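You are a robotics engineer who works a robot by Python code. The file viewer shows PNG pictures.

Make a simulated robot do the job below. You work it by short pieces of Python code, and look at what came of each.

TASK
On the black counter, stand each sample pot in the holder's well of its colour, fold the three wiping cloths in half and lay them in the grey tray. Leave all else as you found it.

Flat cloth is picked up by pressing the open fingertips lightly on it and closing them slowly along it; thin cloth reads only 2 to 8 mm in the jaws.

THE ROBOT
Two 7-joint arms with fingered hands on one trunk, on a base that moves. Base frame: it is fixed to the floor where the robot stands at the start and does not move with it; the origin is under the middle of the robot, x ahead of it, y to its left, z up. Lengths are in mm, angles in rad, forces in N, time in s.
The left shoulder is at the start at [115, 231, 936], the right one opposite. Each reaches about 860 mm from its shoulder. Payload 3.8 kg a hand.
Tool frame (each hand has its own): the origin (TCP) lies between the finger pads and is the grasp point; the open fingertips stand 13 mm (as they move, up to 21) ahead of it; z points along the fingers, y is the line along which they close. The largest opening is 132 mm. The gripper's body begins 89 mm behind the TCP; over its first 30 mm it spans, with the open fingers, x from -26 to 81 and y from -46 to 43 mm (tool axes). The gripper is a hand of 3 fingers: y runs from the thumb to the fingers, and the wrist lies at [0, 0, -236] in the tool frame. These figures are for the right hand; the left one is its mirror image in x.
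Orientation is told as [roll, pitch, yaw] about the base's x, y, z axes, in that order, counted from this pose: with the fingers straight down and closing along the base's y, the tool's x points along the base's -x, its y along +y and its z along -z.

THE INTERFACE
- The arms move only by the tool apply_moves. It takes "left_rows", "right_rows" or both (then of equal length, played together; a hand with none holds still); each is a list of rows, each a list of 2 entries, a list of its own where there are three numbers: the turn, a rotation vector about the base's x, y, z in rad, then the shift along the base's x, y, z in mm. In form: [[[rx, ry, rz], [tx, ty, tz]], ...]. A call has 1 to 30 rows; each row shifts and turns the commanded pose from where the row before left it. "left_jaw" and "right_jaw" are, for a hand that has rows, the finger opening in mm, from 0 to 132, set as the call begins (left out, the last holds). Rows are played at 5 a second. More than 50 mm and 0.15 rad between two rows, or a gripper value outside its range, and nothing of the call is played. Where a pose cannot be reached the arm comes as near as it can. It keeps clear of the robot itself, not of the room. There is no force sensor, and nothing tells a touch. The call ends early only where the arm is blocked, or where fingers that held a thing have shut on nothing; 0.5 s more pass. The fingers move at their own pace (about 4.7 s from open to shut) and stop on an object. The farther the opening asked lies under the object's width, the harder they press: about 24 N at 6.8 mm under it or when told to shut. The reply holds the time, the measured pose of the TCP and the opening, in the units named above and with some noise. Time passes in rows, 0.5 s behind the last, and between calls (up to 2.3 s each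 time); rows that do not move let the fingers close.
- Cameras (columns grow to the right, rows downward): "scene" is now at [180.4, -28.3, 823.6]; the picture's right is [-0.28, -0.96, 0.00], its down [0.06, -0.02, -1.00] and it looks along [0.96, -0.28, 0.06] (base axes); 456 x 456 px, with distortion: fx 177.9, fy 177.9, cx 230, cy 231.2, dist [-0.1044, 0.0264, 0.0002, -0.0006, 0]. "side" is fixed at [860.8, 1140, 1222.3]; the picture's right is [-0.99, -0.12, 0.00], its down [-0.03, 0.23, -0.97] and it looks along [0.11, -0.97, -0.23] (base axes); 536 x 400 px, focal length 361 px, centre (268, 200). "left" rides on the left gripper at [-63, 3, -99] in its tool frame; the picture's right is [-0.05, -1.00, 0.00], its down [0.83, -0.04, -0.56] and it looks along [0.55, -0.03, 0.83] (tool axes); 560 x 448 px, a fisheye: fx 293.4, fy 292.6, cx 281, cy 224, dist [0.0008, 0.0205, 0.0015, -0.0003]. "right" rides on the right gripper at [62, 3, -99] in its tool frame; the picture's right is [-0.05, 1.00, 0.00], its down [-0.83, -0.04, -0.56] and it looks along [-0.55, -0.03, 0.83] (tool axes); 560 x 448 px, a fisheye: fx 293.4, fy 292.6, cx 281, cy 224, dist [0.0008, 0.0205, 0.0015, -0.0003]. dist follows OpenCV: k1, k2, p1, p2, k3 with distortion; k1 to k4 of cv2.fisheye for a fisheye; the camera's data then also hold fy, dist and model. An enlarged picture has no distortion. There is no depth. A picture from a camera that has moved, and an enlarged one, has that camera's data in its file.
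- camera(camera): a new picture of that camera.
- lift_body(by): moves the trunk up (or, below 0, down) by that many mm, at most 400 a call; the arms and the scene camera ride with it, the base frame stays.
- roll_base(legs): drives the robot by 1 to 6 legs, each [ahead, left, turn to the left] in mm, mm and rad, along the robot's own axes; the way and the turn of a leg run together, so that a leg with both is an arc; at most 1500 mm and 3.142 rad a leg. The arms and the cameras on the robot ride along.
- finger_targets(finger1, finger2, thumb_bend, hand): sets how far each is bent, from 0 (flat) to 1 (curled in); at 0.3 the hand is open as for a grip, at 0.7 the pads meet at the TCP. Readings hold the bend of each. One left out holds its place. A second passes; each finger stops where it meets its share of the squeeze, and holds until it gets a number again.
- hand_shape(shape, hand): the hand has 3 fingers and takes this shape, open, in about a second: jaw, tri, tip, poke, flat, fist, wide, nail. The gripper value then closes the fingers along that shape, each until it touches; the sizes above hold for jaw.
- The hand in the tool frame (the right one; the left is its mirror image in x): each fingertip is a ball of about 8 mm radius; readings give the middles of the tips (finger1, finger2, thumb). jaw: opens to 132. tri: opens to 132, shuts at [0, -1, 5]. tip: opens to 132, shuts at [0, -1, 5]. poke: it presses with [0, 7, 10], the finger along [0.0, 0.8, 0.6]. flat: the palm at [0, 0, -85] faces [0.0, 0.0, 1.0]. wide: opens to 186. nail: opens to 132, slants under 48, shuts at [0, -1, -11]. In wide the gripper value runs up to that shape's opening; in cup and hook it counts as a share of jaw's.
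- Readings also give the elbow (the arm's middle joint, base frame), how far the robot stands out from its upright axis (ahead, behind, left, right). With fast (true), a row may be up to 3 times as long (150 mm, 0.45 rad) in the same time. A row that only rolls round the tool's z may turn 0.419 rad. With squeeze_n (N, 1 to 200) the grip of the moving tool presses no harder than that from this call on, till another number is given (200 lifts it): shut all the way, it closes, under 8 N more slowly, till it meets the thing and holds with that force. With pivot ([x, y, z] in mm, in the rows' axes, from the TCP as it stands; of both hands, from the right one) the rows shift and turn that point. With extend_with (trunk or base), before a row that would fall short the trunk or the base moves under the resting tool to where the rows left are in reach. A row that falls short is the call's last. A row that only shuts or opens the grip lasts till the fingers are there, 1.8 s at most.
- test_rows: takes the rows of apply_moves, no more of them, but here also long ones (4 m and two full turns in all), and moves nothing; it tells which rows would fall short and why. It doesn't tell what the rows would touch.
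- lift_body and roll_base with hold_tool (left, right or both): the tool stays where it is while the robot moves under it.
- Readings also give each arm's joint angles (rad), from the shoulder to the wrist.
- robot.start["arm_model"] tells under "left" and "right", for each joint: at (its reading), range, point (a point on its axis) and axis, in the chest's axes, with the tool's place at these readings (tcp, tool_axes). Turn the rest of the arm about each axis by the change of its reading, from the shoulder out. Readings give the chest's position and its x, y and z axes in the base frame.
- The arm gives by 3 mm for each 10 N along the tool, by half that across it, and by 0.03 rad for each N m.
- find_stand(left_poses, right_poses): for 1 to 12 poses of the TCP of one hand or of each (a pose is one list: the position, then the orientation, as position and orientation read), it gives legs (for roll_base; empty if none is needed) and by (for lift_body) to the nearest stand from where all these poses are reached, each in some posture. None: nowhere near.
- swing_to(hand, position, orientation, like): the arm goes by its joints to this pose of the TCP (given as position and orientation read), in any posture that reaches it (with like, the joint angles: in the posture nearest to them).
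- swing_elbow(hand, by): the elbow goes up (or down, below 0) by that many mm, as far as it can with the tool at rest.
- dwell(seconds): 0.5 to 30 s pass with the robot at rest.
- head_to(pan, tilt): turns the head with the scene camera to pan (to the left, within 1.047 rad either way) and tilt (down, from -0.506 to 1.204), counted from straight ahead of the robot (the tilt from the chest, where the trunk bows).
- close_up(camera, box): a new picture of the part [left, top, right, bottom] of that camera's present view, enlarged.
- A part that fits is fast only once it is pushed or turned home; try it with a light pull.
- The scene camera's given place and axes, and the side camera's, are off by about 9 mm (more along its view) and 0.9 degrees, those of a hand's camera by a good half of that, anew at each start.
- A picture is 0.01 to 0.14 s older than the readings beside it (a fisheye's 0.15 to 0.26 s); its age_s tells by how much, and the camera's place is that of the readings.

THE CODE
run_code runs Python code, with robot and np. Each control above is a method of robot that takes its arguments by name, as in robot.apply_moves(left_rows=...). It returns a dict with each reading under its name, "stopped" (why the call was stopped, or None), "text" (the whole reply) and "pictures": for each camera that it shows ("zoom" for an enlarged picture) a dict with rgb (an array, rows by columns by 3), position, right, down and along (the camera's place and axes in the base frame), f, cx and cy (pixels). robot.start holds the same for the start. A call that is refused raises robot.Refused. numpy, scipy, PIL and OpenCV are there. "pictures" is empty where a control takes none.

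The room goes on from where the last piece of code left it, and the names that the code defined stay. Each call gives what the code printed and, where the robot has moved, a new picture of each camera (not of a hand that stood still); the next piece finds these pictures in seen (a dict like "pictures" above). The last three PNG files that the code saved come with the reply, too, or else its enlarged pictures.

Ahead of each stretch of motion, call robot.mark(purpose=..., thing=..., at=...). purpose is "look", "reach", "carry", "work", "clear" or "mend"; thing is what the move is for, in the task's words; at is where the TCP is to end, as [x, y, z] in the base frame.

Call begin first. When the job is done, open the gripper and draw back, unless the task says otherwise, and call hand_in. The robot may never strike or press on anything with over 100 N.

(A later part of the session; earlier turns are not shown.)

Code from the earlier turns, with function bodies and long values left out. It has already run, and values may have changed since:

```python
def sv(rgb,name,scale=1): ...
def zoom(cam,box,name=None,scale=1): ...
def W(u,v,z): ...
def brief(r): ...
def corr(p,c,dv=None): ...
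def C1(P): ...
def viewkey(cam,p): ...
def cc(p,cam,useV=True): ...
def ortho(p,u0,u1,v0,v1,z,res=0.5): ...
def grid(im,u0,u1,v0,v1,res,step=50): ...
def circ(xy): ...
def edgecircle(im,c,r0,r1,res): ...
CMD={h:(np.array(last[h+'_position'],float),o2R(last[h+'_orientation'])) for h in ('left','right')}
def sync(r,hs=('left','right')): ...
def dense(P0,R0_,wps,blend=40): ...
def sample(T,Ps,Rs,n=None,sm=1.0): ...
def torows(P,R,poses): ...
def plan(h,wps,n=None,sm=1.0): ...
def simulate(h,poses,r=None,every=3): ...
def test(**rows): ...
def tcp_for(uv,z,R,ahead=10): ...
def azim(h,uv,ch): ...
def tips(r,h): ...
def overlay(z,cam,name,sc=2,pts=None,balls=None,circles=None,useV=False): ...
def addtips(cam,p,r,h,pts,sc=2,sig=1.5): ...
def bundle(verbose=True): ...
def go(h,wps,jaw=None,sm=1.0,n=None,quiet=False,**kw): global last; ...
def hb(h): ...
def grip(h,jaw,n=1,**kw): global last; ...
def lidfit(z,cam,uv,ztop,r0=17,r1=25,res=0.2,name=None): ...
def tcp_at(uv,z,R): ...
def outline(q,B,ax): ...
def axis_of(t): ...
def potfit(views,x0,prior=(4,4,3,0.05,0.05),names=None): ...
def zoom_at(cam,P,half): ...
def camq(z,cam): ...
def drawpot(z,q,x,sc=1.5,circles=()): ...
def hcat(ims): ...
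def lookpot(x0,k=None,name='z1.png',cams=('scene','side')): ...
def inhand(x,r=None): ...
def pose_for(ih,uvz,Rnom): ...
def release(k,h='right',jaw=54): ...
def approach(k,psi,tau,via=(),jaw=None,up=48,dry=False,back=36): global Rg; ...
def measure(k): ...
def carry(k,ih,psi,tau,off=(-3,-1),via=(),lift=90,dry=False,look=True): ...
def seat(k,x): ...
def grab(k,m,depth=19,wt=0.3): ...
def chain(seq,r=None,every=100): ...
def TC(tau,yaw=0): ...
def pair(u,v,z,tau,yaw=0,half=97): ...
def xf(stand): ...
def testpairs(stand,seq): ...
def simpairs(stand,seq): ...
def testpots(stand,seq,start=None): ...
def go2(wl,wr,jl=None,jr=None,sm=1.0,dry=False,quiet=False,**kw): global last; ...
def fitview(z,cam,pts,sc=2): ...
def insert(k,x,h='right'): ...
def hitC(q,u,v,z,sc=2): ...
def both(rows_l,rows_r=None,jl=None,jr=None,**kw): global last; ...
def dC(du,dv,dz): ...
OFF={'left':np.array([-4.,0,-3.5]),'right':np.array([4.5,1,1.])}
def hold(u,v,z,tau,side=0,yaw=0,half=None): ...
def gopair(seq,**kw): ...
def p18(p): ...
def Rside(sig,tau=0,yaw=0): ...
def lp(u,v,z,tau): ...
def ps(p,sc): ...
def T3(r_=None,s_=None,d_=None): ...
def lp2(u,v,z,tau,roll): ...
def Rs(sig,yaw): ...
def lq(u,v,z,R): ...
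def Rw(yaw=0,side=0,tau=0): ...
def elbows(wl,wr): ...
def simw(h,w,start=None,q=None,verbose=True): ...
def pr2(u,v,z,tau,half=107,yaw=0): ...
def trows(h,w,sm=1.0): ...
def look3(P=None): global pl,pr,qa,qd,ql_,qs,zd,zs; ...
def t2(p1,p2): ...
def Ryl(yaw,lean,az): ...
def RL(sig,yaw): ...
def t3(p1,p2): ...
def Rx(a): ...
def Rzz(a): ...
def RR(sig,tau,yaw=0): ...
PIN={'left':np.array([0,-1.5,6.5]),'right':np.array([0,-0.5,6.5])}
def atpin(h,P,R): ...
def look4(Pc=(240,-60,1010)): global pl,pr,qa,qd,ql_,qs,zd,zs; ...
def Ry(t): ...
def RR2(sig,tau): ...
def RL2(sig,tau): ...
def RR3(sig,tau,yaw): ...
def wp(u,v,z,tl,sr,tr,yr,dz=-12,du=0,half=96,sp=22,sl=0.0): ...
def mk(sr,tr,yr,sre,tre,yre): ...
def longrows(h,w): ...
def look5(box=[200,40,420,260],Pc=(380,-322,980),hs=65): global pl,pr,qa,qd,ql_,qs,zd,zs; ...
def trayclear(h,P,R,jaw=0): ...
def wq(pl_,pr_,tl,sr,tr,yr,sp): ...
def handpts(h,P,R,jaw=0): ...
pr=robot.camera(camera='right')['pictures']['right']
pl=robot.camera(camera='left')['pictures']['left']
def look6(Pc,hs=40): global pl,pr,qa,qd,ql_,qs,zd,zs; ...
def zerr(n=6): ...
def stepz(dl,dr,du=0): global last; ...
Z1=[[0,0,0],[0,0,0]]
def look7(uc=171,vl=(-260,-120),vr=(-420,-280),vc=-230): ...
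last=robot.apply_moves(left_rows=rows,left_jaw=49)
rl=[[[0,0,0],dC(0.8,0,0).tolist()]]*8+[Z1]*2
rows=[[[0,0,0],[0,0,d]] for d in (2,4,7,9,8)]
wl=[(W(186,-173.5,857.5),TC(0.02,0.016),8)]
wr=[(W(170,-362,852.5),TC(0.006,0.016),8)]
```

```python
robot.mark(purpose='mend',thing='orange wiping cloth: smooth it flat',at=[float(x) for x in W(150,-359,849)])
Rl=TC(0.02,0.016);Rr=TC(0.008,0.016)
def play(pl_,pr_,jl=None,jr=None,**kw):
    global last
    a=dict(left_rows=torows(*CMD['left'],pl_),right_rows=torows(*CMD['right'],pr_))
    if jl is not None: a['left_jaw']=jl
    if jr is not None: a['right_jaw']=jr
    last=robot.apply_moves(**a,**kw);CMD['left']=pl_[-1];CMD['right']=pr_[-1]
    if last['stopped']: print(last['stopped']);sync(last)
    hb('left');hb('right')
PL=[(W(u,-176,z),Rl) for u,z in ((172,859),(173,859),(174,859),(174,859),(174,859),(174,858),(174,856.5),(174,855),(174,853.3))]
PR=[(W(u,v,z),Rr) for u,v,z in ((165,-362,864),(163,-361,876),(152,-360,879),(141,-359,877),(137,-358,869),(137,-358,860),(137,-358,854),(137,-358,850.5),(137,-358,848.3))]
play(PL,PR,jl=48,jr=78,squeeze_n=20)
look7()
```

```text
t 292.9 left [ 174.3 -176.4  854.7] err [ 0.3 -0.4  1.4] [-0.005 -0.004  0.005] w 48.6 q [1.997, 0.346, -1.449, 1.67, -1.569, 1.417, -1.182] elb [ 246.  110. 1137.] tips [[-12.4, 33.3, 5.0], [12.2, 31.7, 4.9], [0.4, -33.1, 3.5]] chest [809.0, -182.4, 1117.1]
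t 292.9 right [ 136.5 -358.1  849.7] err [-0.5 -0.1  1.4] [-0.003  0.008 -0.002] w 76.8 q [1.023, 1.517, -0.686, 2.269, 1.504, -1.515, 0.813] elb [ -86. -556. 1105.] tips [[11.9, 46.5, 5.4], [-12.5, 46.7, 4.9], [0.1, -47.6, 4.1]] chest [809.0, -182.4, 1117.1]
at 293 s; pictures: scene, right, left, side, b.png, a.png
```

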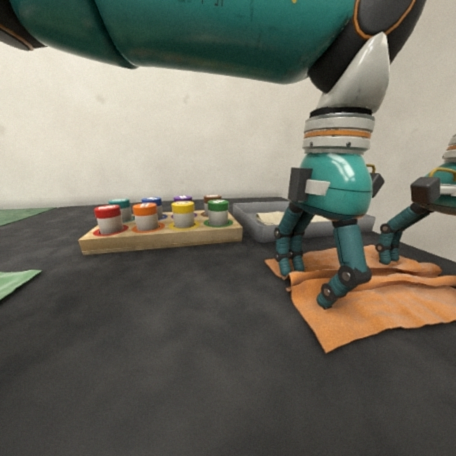

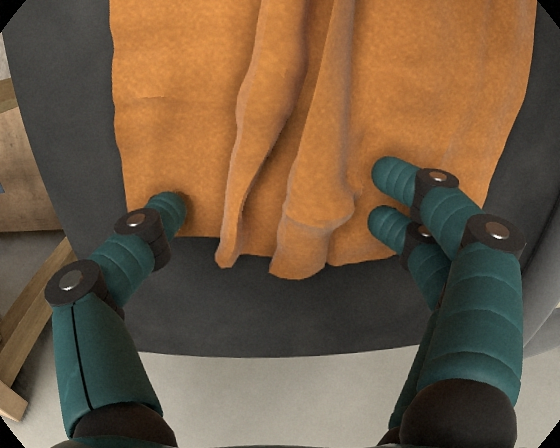

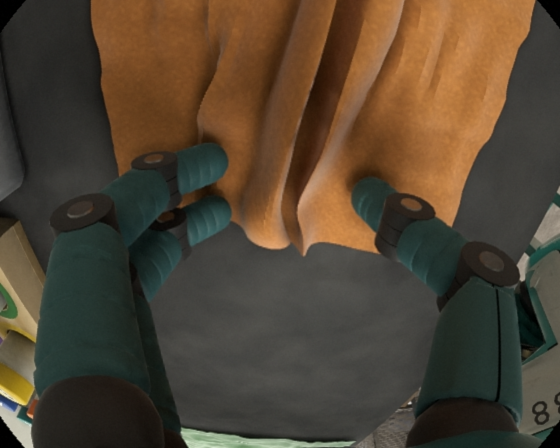

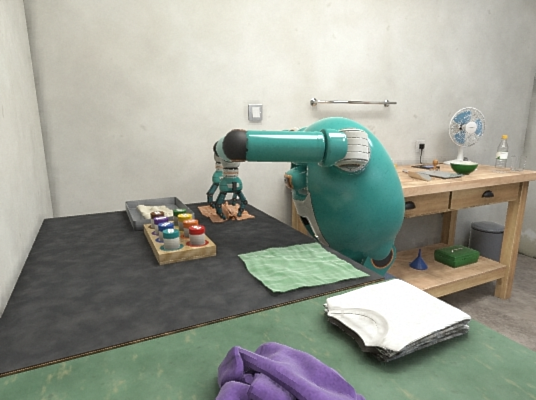

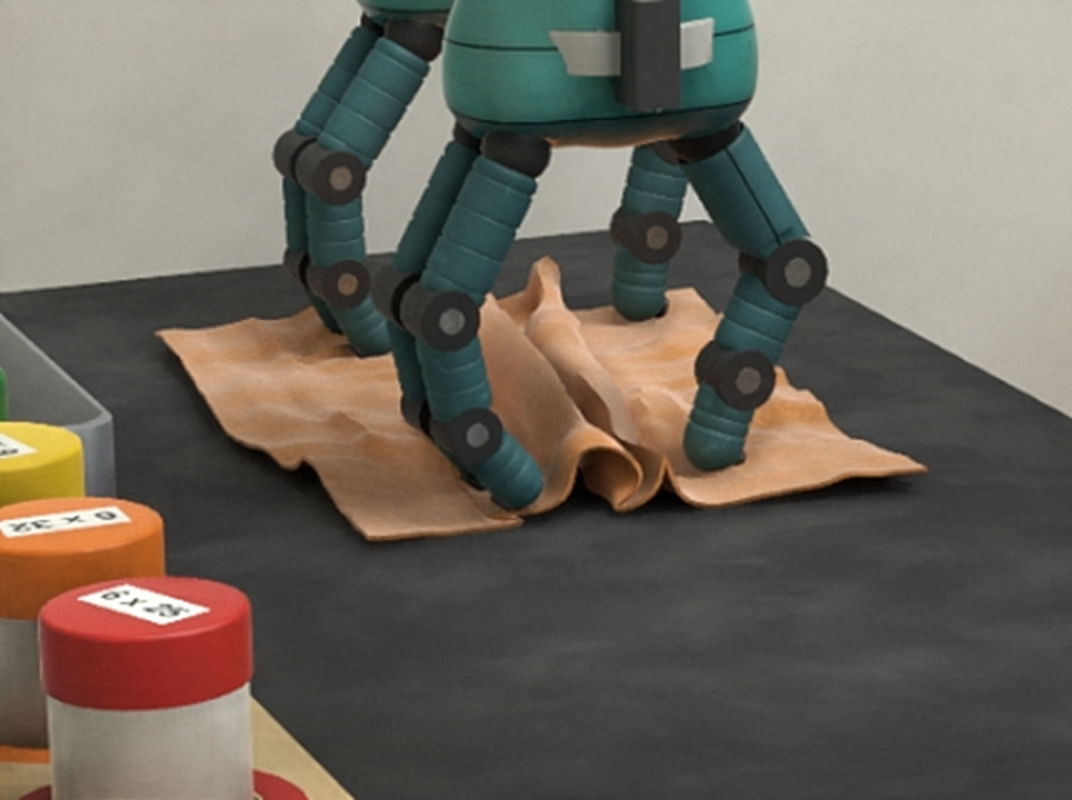

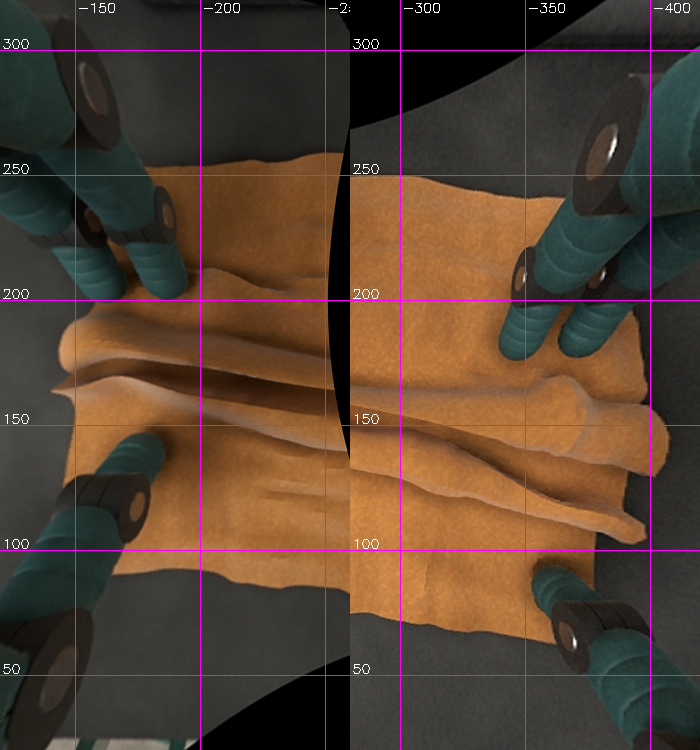

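```python
n=13
PL=[(W(174,-176,853.3),Rl)]*n
PR=[(W(137+13*min(1,(i+1)/9),-358,848.3),Rr) for i in range(n)]
play(PL,PR,jl=130,jr=132)
look7()
```

```text
t 295.5 left [ 172.7 -176.3  853.1] err [-1.3 -0.3 -0.2] [-0.004  0.008  0.003] w 130.3 q [1.991, 0.346, -1.449, 1.663, -1.56, 1.415, -1.19] elb [ 246.  110. 1135.] tips [[-11.4, 72.2, 4.5], [12.9, 73.2, 4.7], [0.5, -75.6, 4.6]] chest [809.1, -182.6, 1116.9]
t 295.5 right [ 148.6 -357.8  849.1] err [-1.4  0.2  0.8] [-0.004  0.013 -0.002] w 131.1 q [1.052, 1.475, -0.698, 2.224, 1.499, -1.546, 0.801] elb [ -75. -554. 1097.] tips [[12.5, 74.6, 4.5], [-12.1, 74.6, 4.9], [0.0, -75.5, 4.1]] chest [809.1, -182.6, 1116.9]
at 296 s; pictures: scene, right, left, side, b.png, a.png
```

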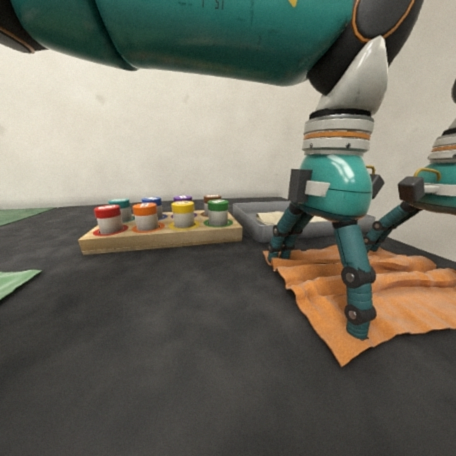

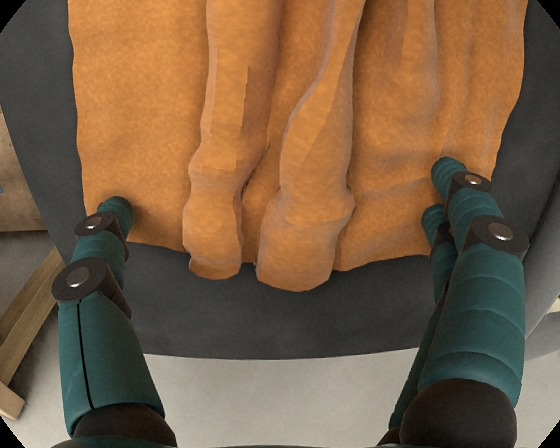

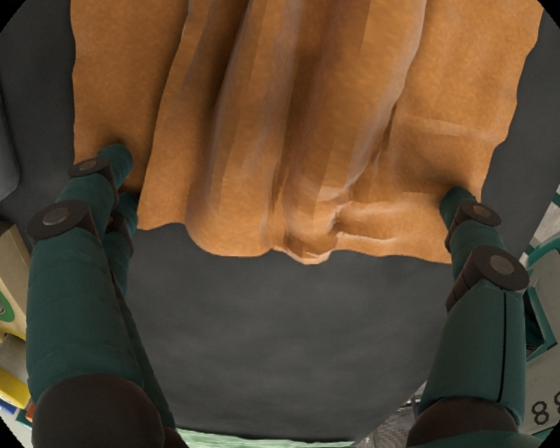

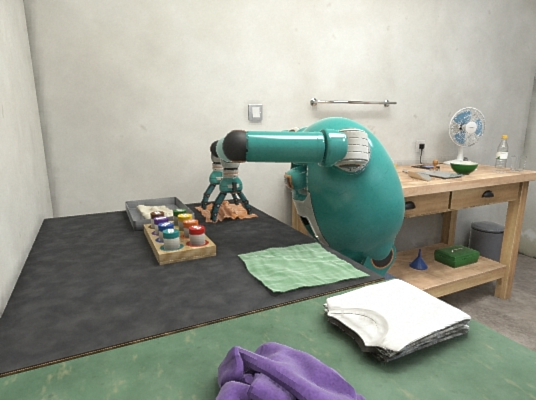

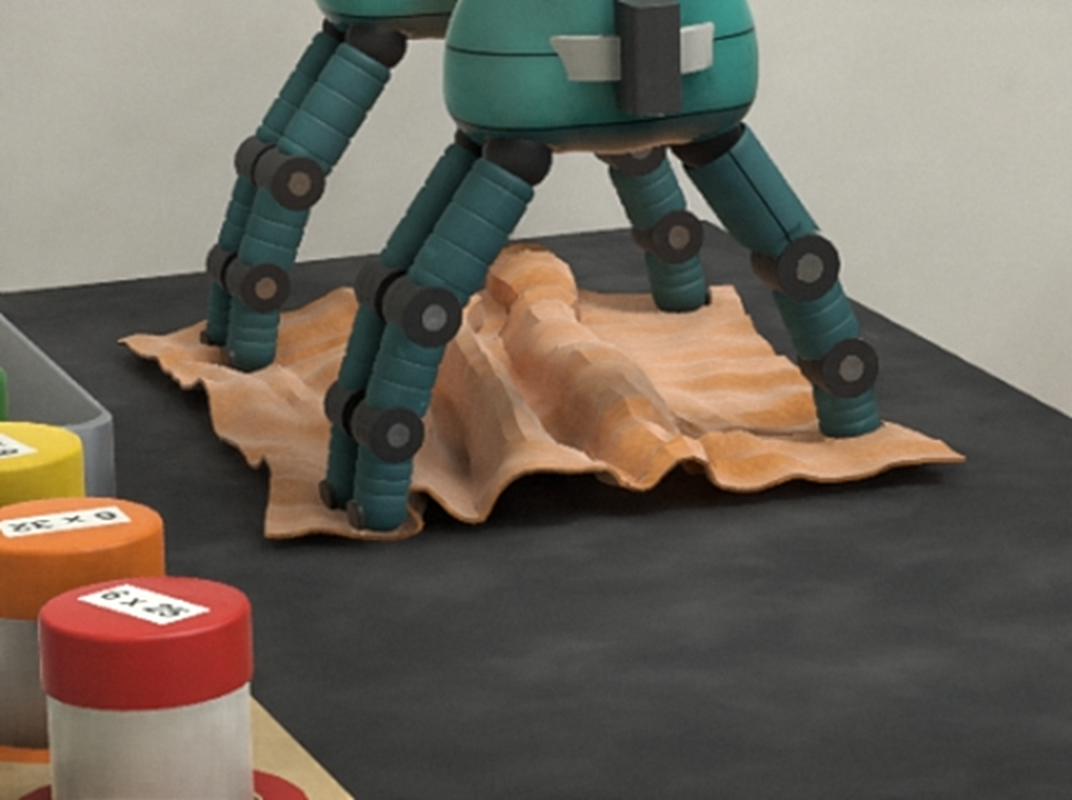

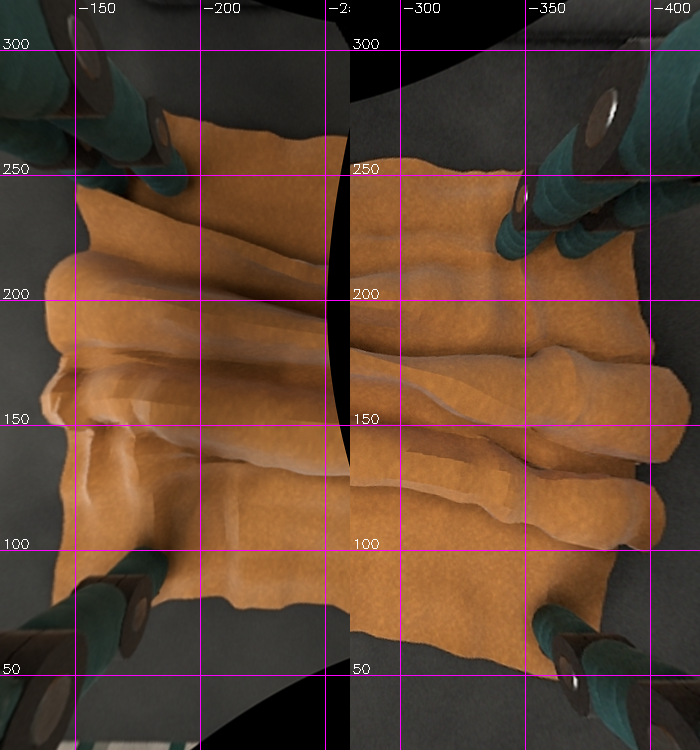

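```python
robot.mark(purpose='reach',thing='orange wiping cloth: its middle ridge',at=[float(x) for x in W(153.5,-364,852)])
Rl=TC(0.01,0.15);Rr=TC(0.005,0.1)
play([(W(174,-176,z),TC(0.02,0.016)) for z in (858,868,878)],[(W(150,-358,z),TC(0.008,0.016)) for z in (853,864,875)])
wl=[(W(192.5,-179,880),Rl,1.2)];wr=[(W(153.5,-364,877),Rr,1.2)]
r=go2(wl,wr,jl=25,jr=30)
look7()
sv(np.hstack([pl['rgb'],pr['rgb']]),'/tmp/c.png',1.5)
```

```text
t 296.5 left [ 172.9 -176.8  877.1] err [-1.1 -0.8 -0.9] [-0.004  0.004  0.003] w 131.1 q [2.026, 0.36, -1.415, 1.672, -1.525, 1.449, -1.19] elb [ 246.  111. 1149.] tips [[-11.4, 72.2, 4.5], [11.8, 72.8, 6.3], [0.4, -74.5, 5.9]] chest [809.7, -182.4, 1116.7]
t 296.5 right [ 148.7 -358.5  875.5] err [-1.3 -0.5  0.5] [-0.002  0.008 -0.002] w 130.7 q [1.089, 1.506, -0.658, 2.234, 1.566, -1.58, 0.801] elb [ -77. -554. 1110.] tips [[12.5, 74.6, 4.5], [-12.1, 74.6, 4.9], [0.0, -75.5, 4.1]] chest [809.7, -182.4, 1116.7]
t 300.4 left [ 192.  -179.9  878.3] err [-0.5 -0.9 -1.7] [-0.     0.001 -0.002] w 25.1 q [2.023, 0.363, -1.412, 1.606, -1.511, 1.456, -1.133] elb [ 246.  112. 1148.] tips [[-12.0, 19.8, 4.3], [12.2, 19.9, 5.9], [-0.5, -20.4, 4.2]] chest [809.7, -182.4, 1116.8]
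t 300.4 right [ 152.2 -363.9  876.9] err [-1.3  0.1 -0.1] [-0.     0.005  0.   ] w 30.4 q [1.087, 1.51, -0.654, 2.213, 1.571, -1.578, 0.691] elb [ -78. -555. 1111.] tips [[12.0, 21.7, 5.1], [-12.2, 21.6, 5.3], [0.2, -23.7, 4.4]] chest [809.7, -182.4, 1116.8]
at 300 s; pictures: scene, right, left, side, b.png, a.png, c.png
```

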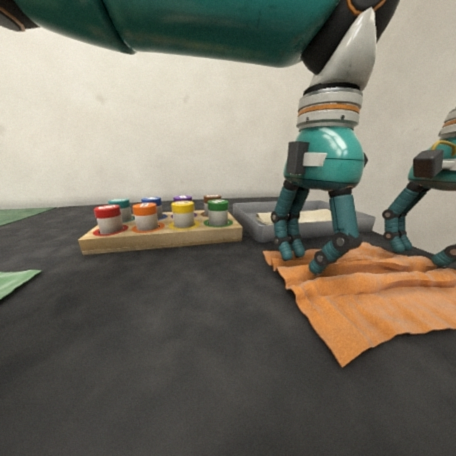

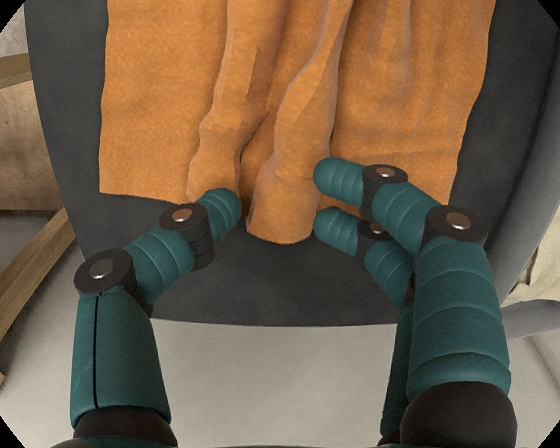

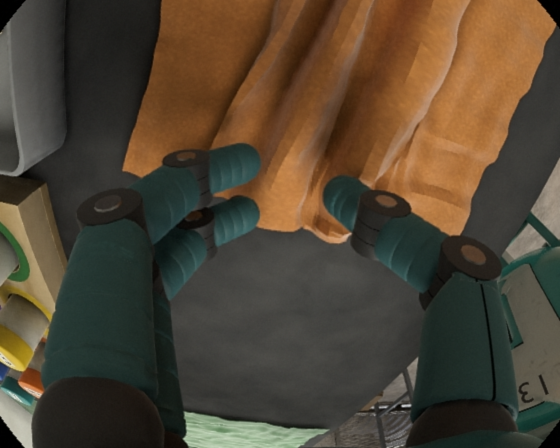

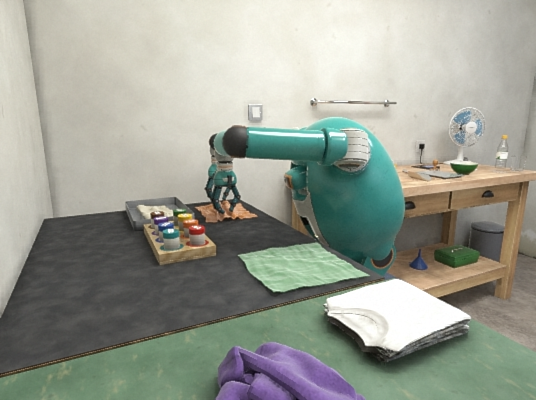

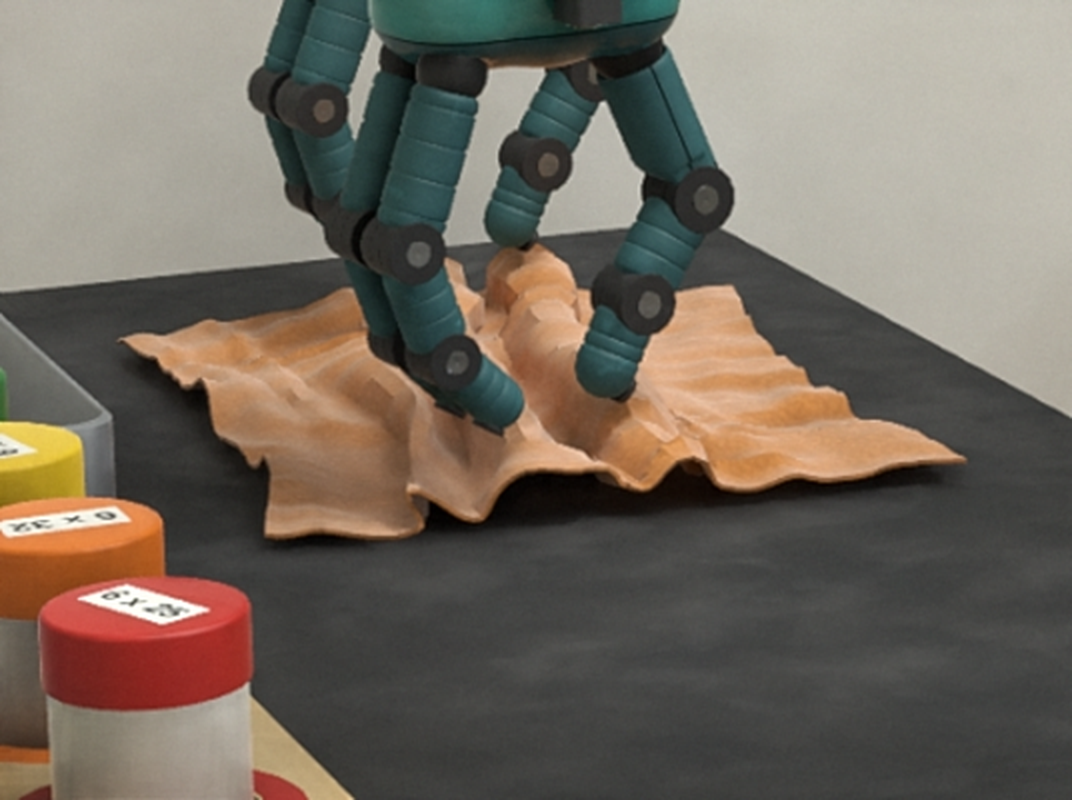

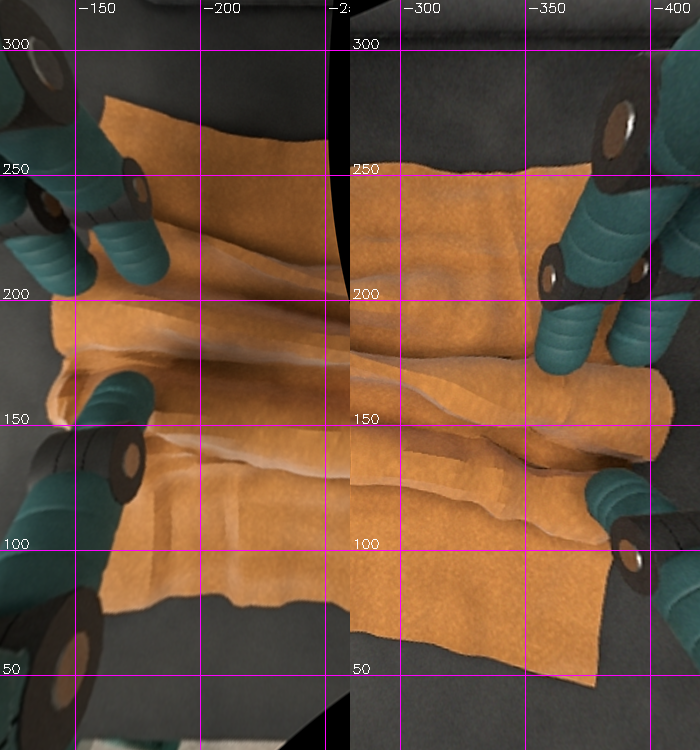

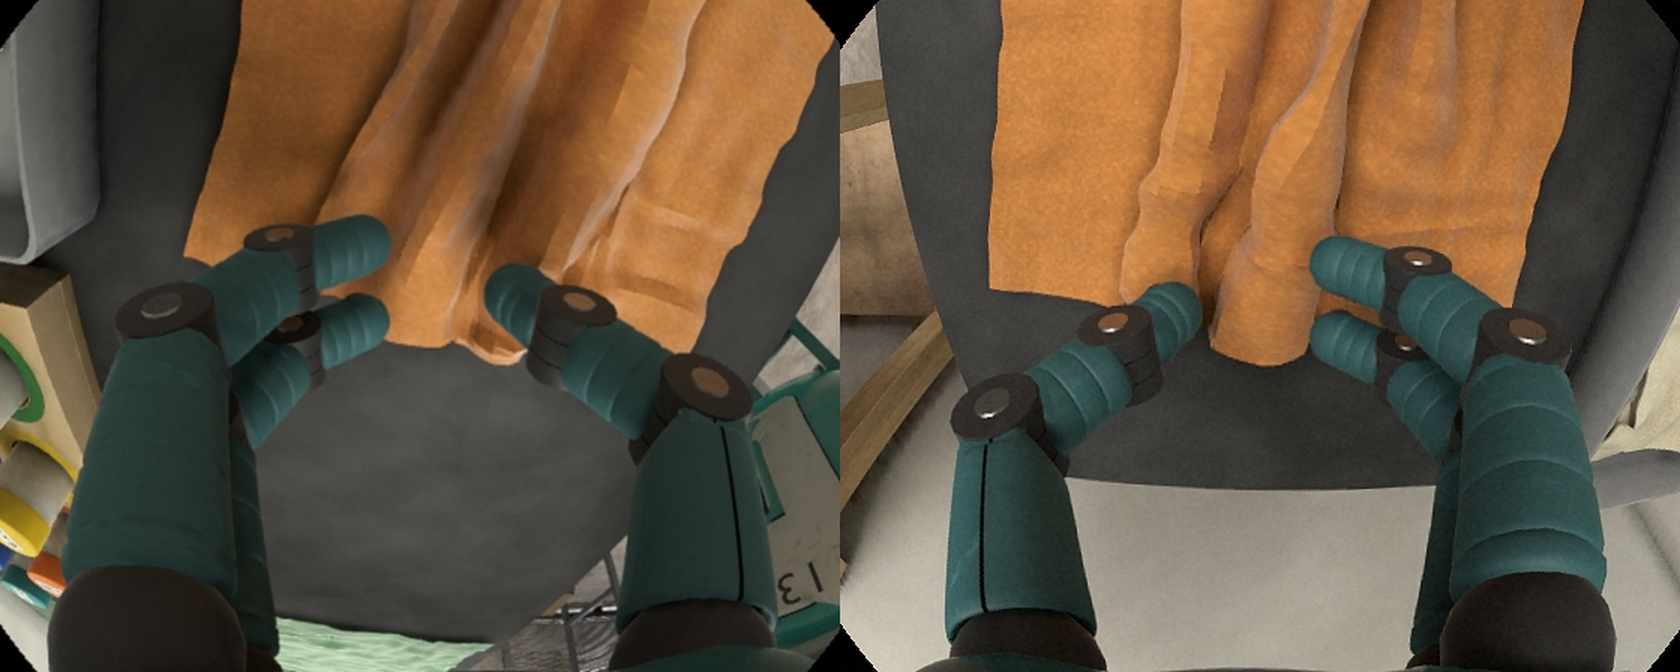

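```python
wl=[(W(193,-181,862),Rl,6),(W(192,-181,853.8),Rl,3)];wr=[(W(155.5,-362,858),Rr,6),(W(155,-362,848.8),Rr,3)]
r=go2(wl,wr)
look7()
sv(np.hstack([zoom_at('left',CMD['left'][0],130)['rgb'],zoom_at('right',CMD['right'][0],130)['rgb']]),'/tmp/c.png',1.3)
```

```text
t 302.6 left [ 192.4 -181.9  854.4] err [ 0.4 -0.9  0.6] [-0.002 -0.002 -0.003] w 24.7 q [1.988, 0.34, -1.443, 1.588, -1.552, 1.424, -1.134] elb [ 245.  109. 1134.] tips [[-12.0, 19.8, 4.3], [12.2, 19.9, 5.9], [-0.5, -20.4, 4.2]] chest [809.2, -182.4, 1116.9]
t 302.6 right [ 154.3 -362.5  850.3] err [-0.7 -0.5  1.5] [-0.003  0.007  0.   ] w 29.6 q [1.051, 1.471, -0.689, 2.199, 1.499, -1.548, 0.691] elb [ -75. -553. 1096.] tips [[12.0, 21.7, 5.1], [-11.8, 22.6, 5.4], [0.1, -23.3, 3.3]] chest [809.2, -182.4, 1116.9]
at 303 s; pictures: scene, right, left, side, b.png, a.png, c.png
```

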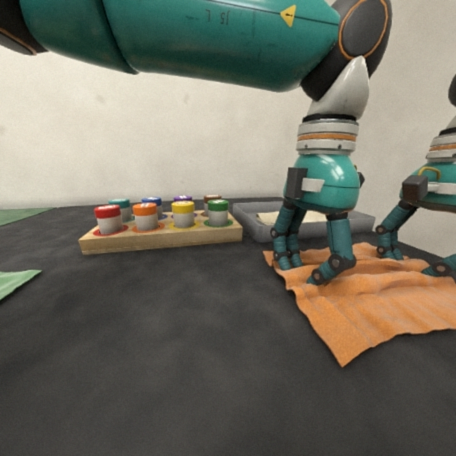

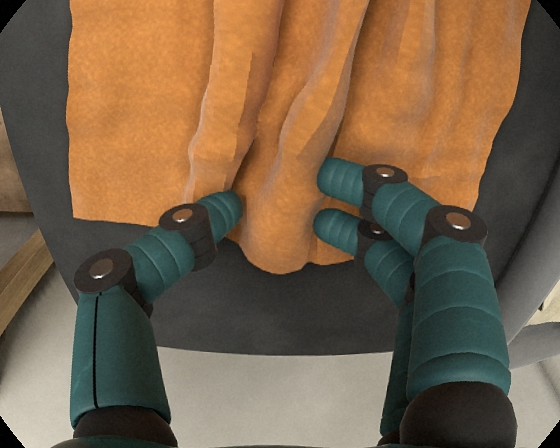

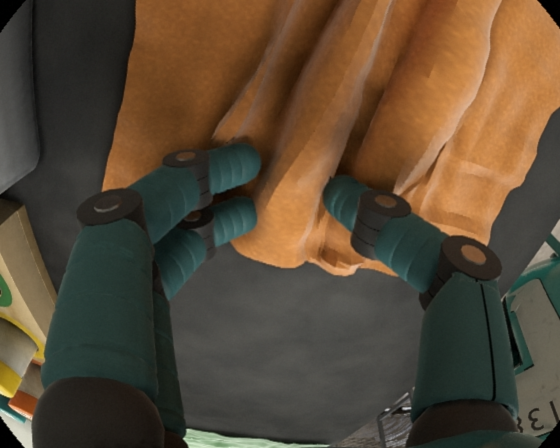

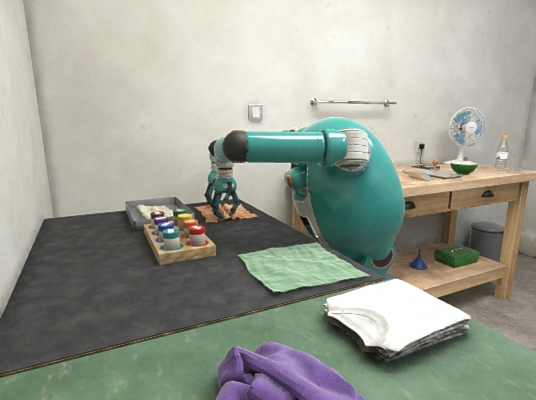

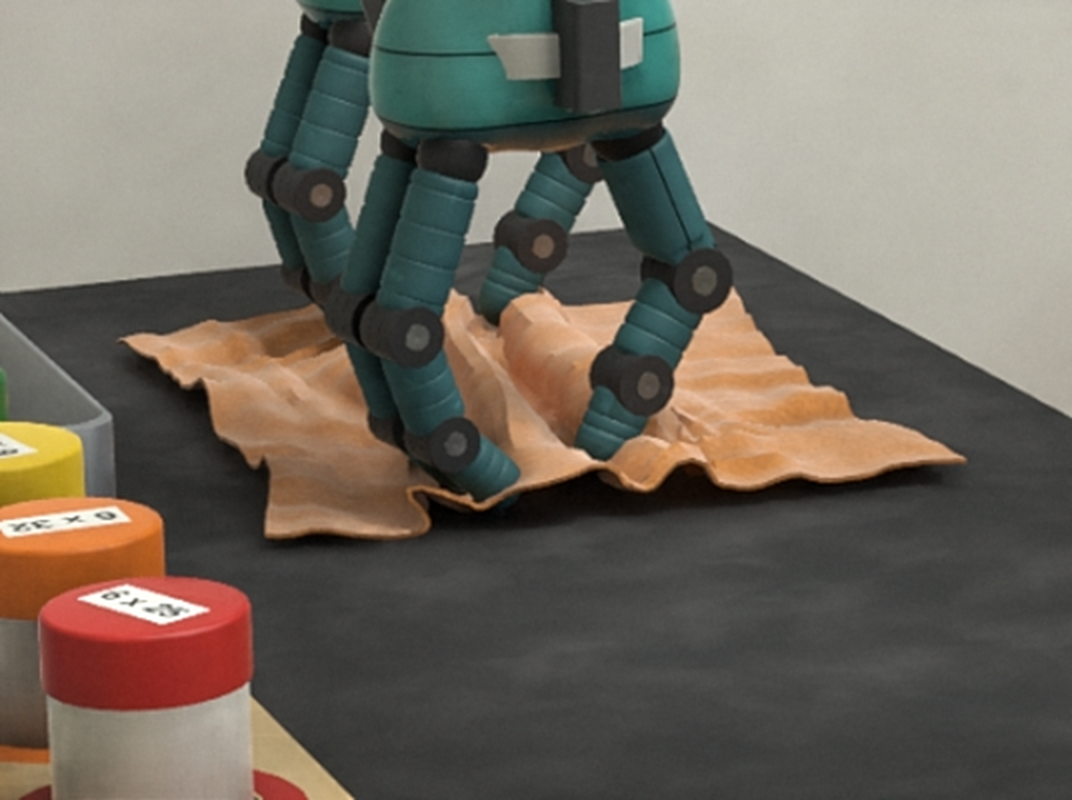

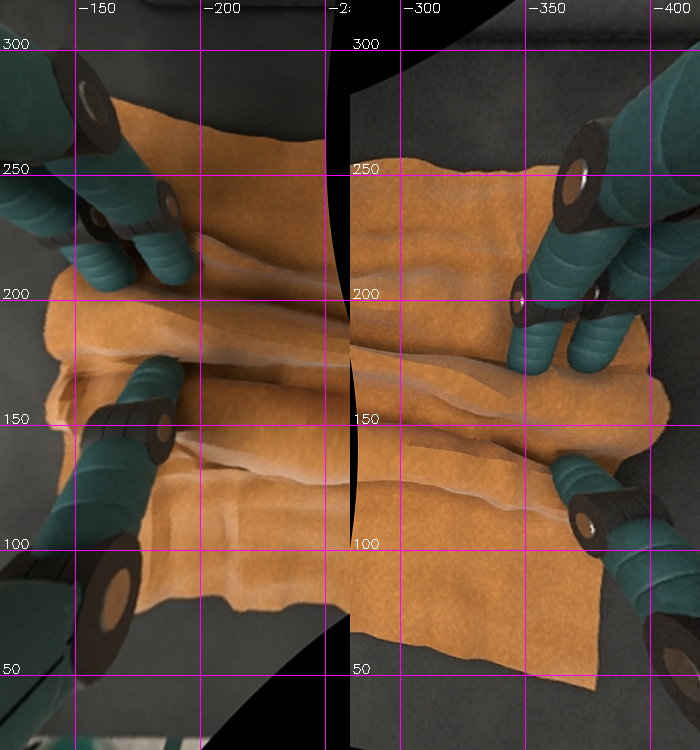

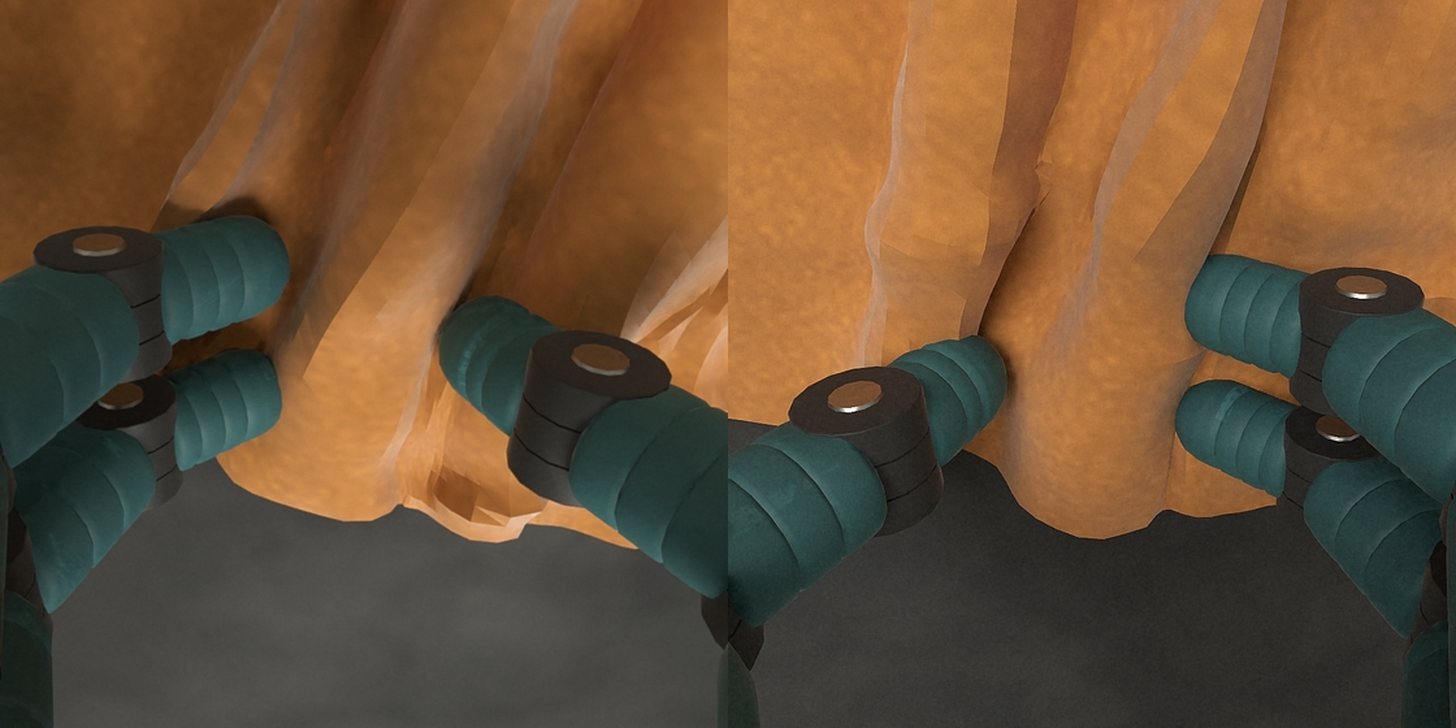

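```python
robot.mark(purpose='work',thing='orange wiping cloth: pinch its middle ridge',at=[float(x) for x in CMD['right'][0]])
r=both([Z1]*6,[[[0,0,0],[0,0,0.4]]]+[Z1]*5,jl=0,jr=0,squeeze_n=7.5)
if last['stopped']: sync(last)
look7()
sv(np.hstack([zoom_at('left',CMD['left'][0],100)['rgb'],zoom_at('right',CMD['right'][0],100)['rgb']]),'/tmp/c.png',1.3)
```

```text
t 305.5 left [ 191.4 -182.3  852.9] err [-0.6 -1.3 -0.9] [-0.001  0.005 -0.002] w 6.1 q [1.986, 0.339, -1.443, 1.587, -1.548, 1.424, -1.134] elb [ 245.  108. 1133.] tips [[-11.5, 4.4, 2.7], [12.1, 0.1, 4.2], [-0.3, -12.9, 1.7]] chest [809.6, -182.5, 1116.8]
t 305.5 right [ 154.  -362.5  849.7] err [-1.  -0.5  0.5] [-0.002  0.005  0.   ] w 3.8 q [1.047, 1.475, -0.689, 2.204, 1.497, -1.545, 0.693] elb [ -76. -553. 1096.] tips [[12.0, 0.9, 3.6], [-11.7, 0.0, 3.4], [-0.2, -15.0, 3.8]] chest [809.6, -182.5, 1116.8]
at 306 s; pictures: scene, right, left, side, b.png, a.png, c.png
```

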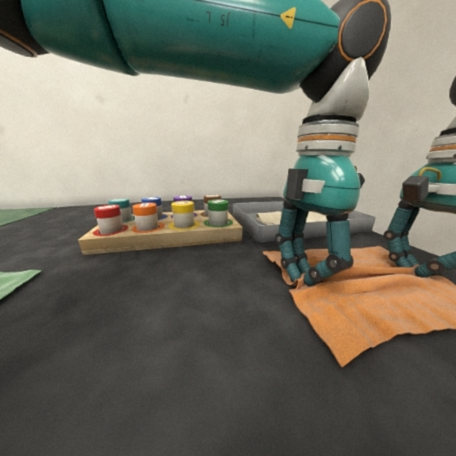

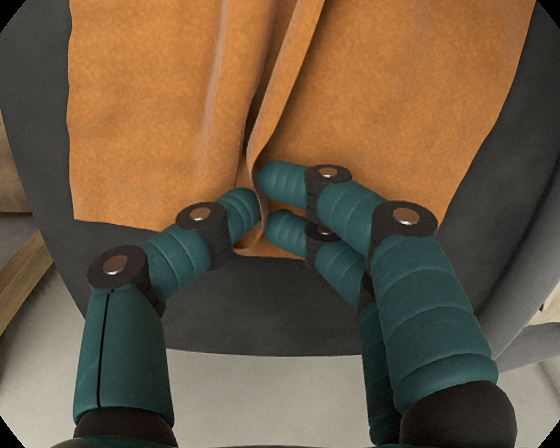

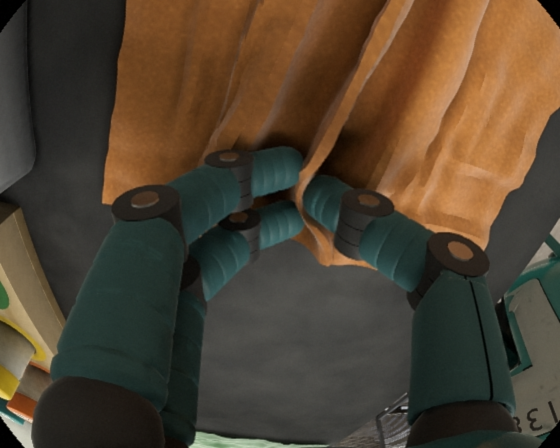

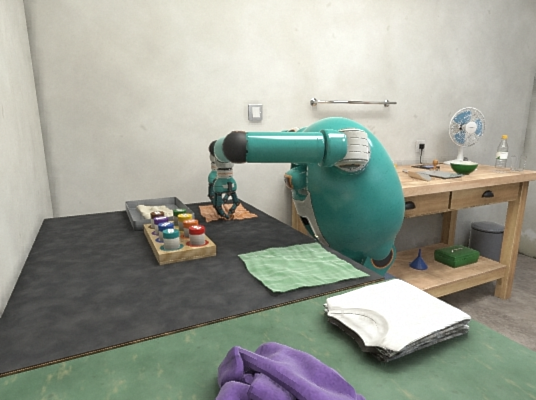

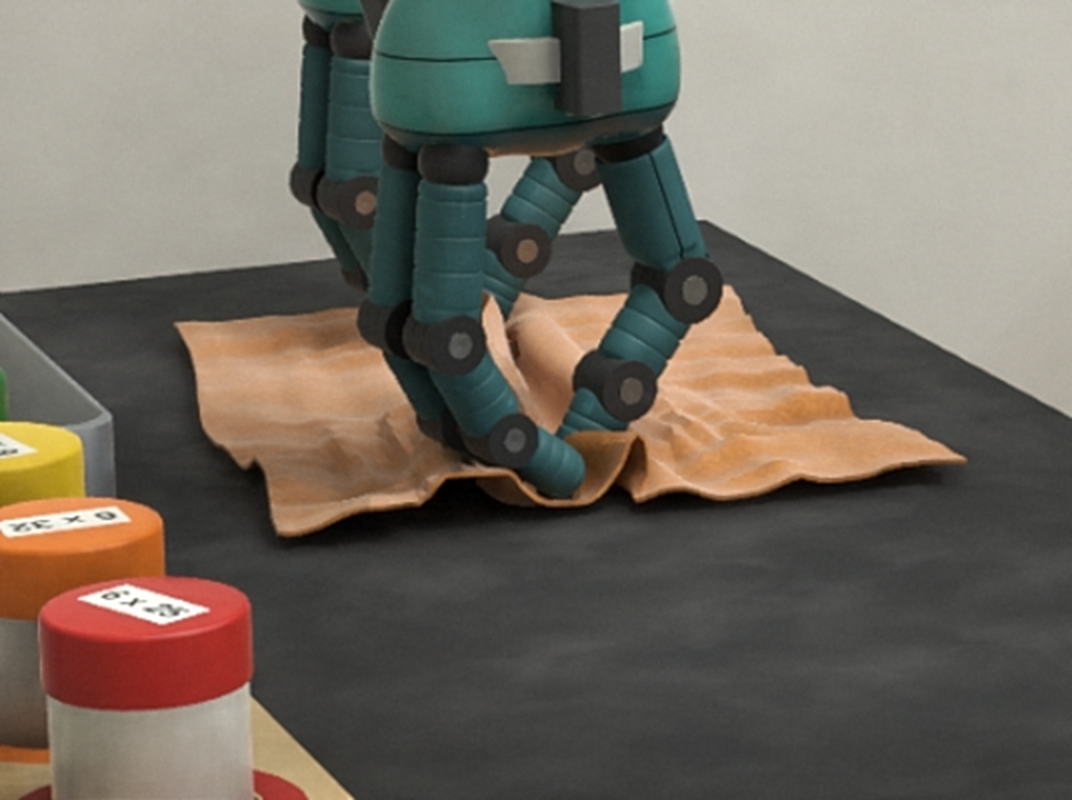

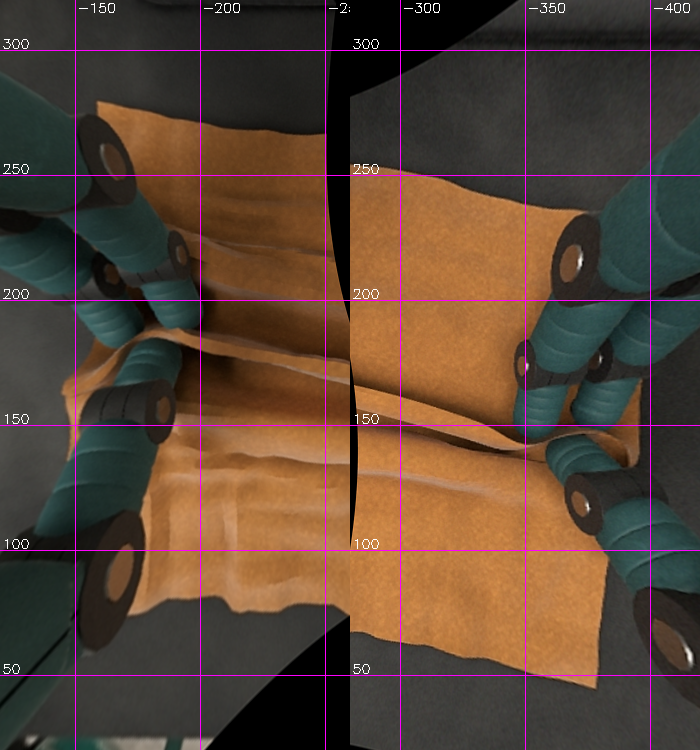

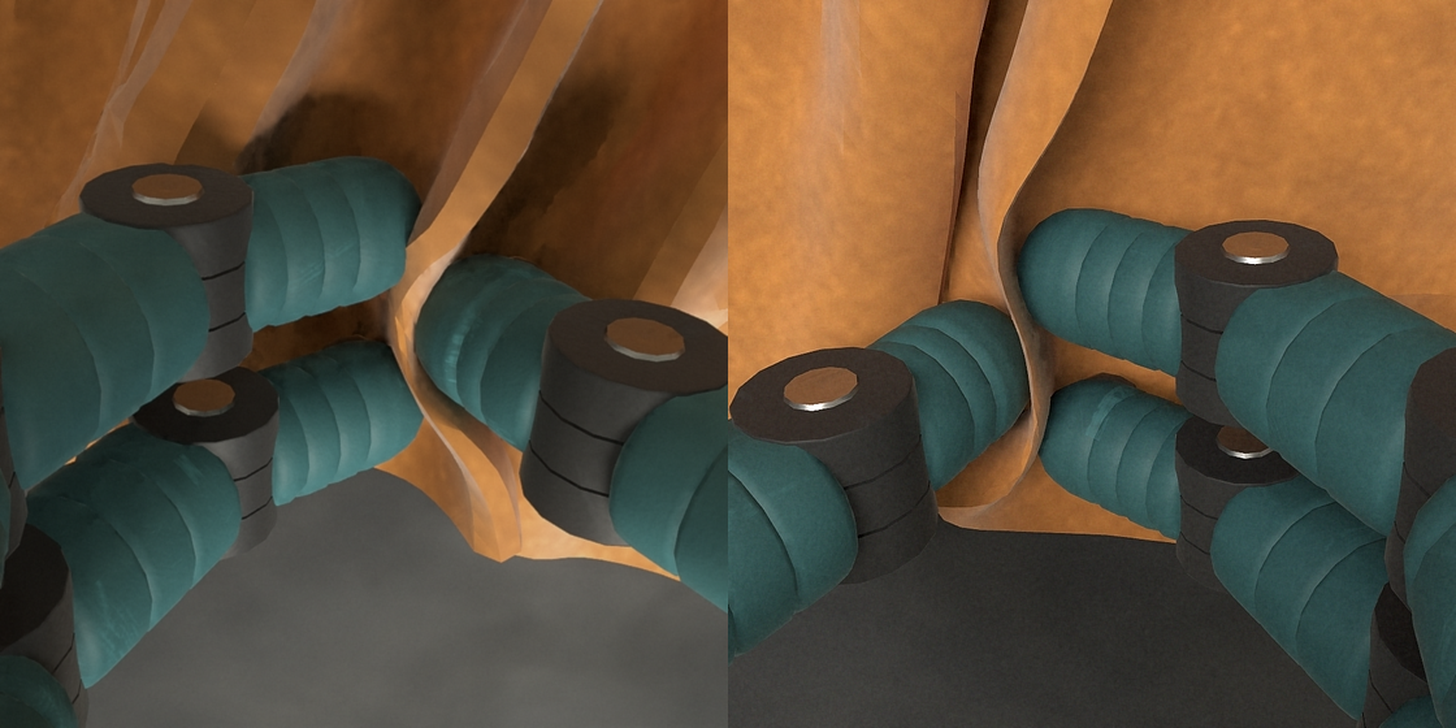

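```python
def setpin():
    for h in ('left','right'):
        t=np.array(last[h+'_fingertips']);PIN[h]=(t[:2].mean(0)+t[2])/2
    p={h:C1(CMD[h][0]+CMD[h][1]@PIN[h])+OFF[h] for h in PIN};print(PIN,p,np.linalg.norm(p['left']-p['right']));return p
p=setpin()
HALF=88
def hp(u,v,z,tau,yaw=0,hy=None,half=None,dzl=0):
    half=half or HALF;out={}
    for h,sg in (('left',1),('right',-1)):
        R=TC(tau,yaw if hy is None else hy)
        q=np.array([u-sg*half*np.sin(yaw),v+sg*half*np.cos(yaw),z+(dzl if sg>0 else 0)])-OFF[h]
        out[h]=(W(*q)-R@PIN[h],R)
    return out
seq=[(hp(167,-272,858,0.01,-0.18,0.1,90),4),(hp(168,-272,900,0.03,-0.14,0.0,89),10),(hp(175,-274,965,0.1,-0.05,-0.03),16),(hp(200,-282,1012,0.22,0),16)]
_,_,lo,E=simw('left',[(*a_['left'],s_) for a_,s_ in seq]);_,_,lo2,E2=simw('right',[(*a_['right'],s_) for a_,s_ in seq]);assert max(E,E2)<1 and min(lo+lo2)>1000
robot.mark(purpose='work',thing='orange wiping cloth: lift by the ridge so that it folds',at=[float(x) for x in seq[-1][0]['right'][0]])
r=gopair(seq,sm=1.5)
look6((200,-270,950),45)
zs=zoom('scene',[240,80,456,296]);qs=camq(zs,'scene');sv(zs['rgb'],'/tmp/a.png',2)
sv(np.hstack([zoom_at('left',CMD['left'][0],100)['rgb'],zoom_at('right',CMD['right'][0],100)['rgb']]),'/tmp/c.png',1.3)
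```

```text
{'left': array([-0.   , -5.325,  2.575]), 'right': array([-0.025, -7.275,  3.65 ])} {'left': array([ 182.8, -181.8,  847.7]), 'right': array([ 152.3, -361.7,  846.5])} 182.47109360115095
left lowest elbow, wrist [1134. 1091.] err 0.0 max dq 0.03 end q [ 2.29  0.38 -1.3   1.56 -1.45  1.64 -1.27] elb [ 221.   98. 1239.]
right lowest elbow, wrist [1097. 1087.] err 0.0 max dq 0.03 end q [ 1.33  1.56 -0.49  2.13  1.71 -1.7   0.75] elb [ -71. -550. 1155.]
t 309.5 left [ 208.5 -194.5 1017.8] err [-0.2 -0.5 -1.4] [ 0.     0.007 -0.004] w 0.8 q [2.292, 0.375, -1.309, 1.552, -1.44, 1.632, -1.278] elb [ 221.   98. 1239.] tips [[-12.1, 3.3, 3.8], [12.4, 0.8, 6.0], [0.0, -13.3, 3.9]] chest [809.6, -182.5, 1116.9]
t 309.5 right [ 200.8 -371.2 1016.5] err [-1.  -0.2  0.4] [-0.002  0.005 -0.007] w 3.8 q [1.339, 1.567, -0.504, 2.124, 1.712, -1.696, 0.756] elb [ -71. -550. 1157.] tips [[12.0, 0.9, 3.6], [-11.7, 0.0, 3.4], [-0.2, -15.0, 3.8]] chest [809.6, -182.5, 1116.9]
at 310 s; pictures: scene, right, left, side, b.png, a.png, c.png
```

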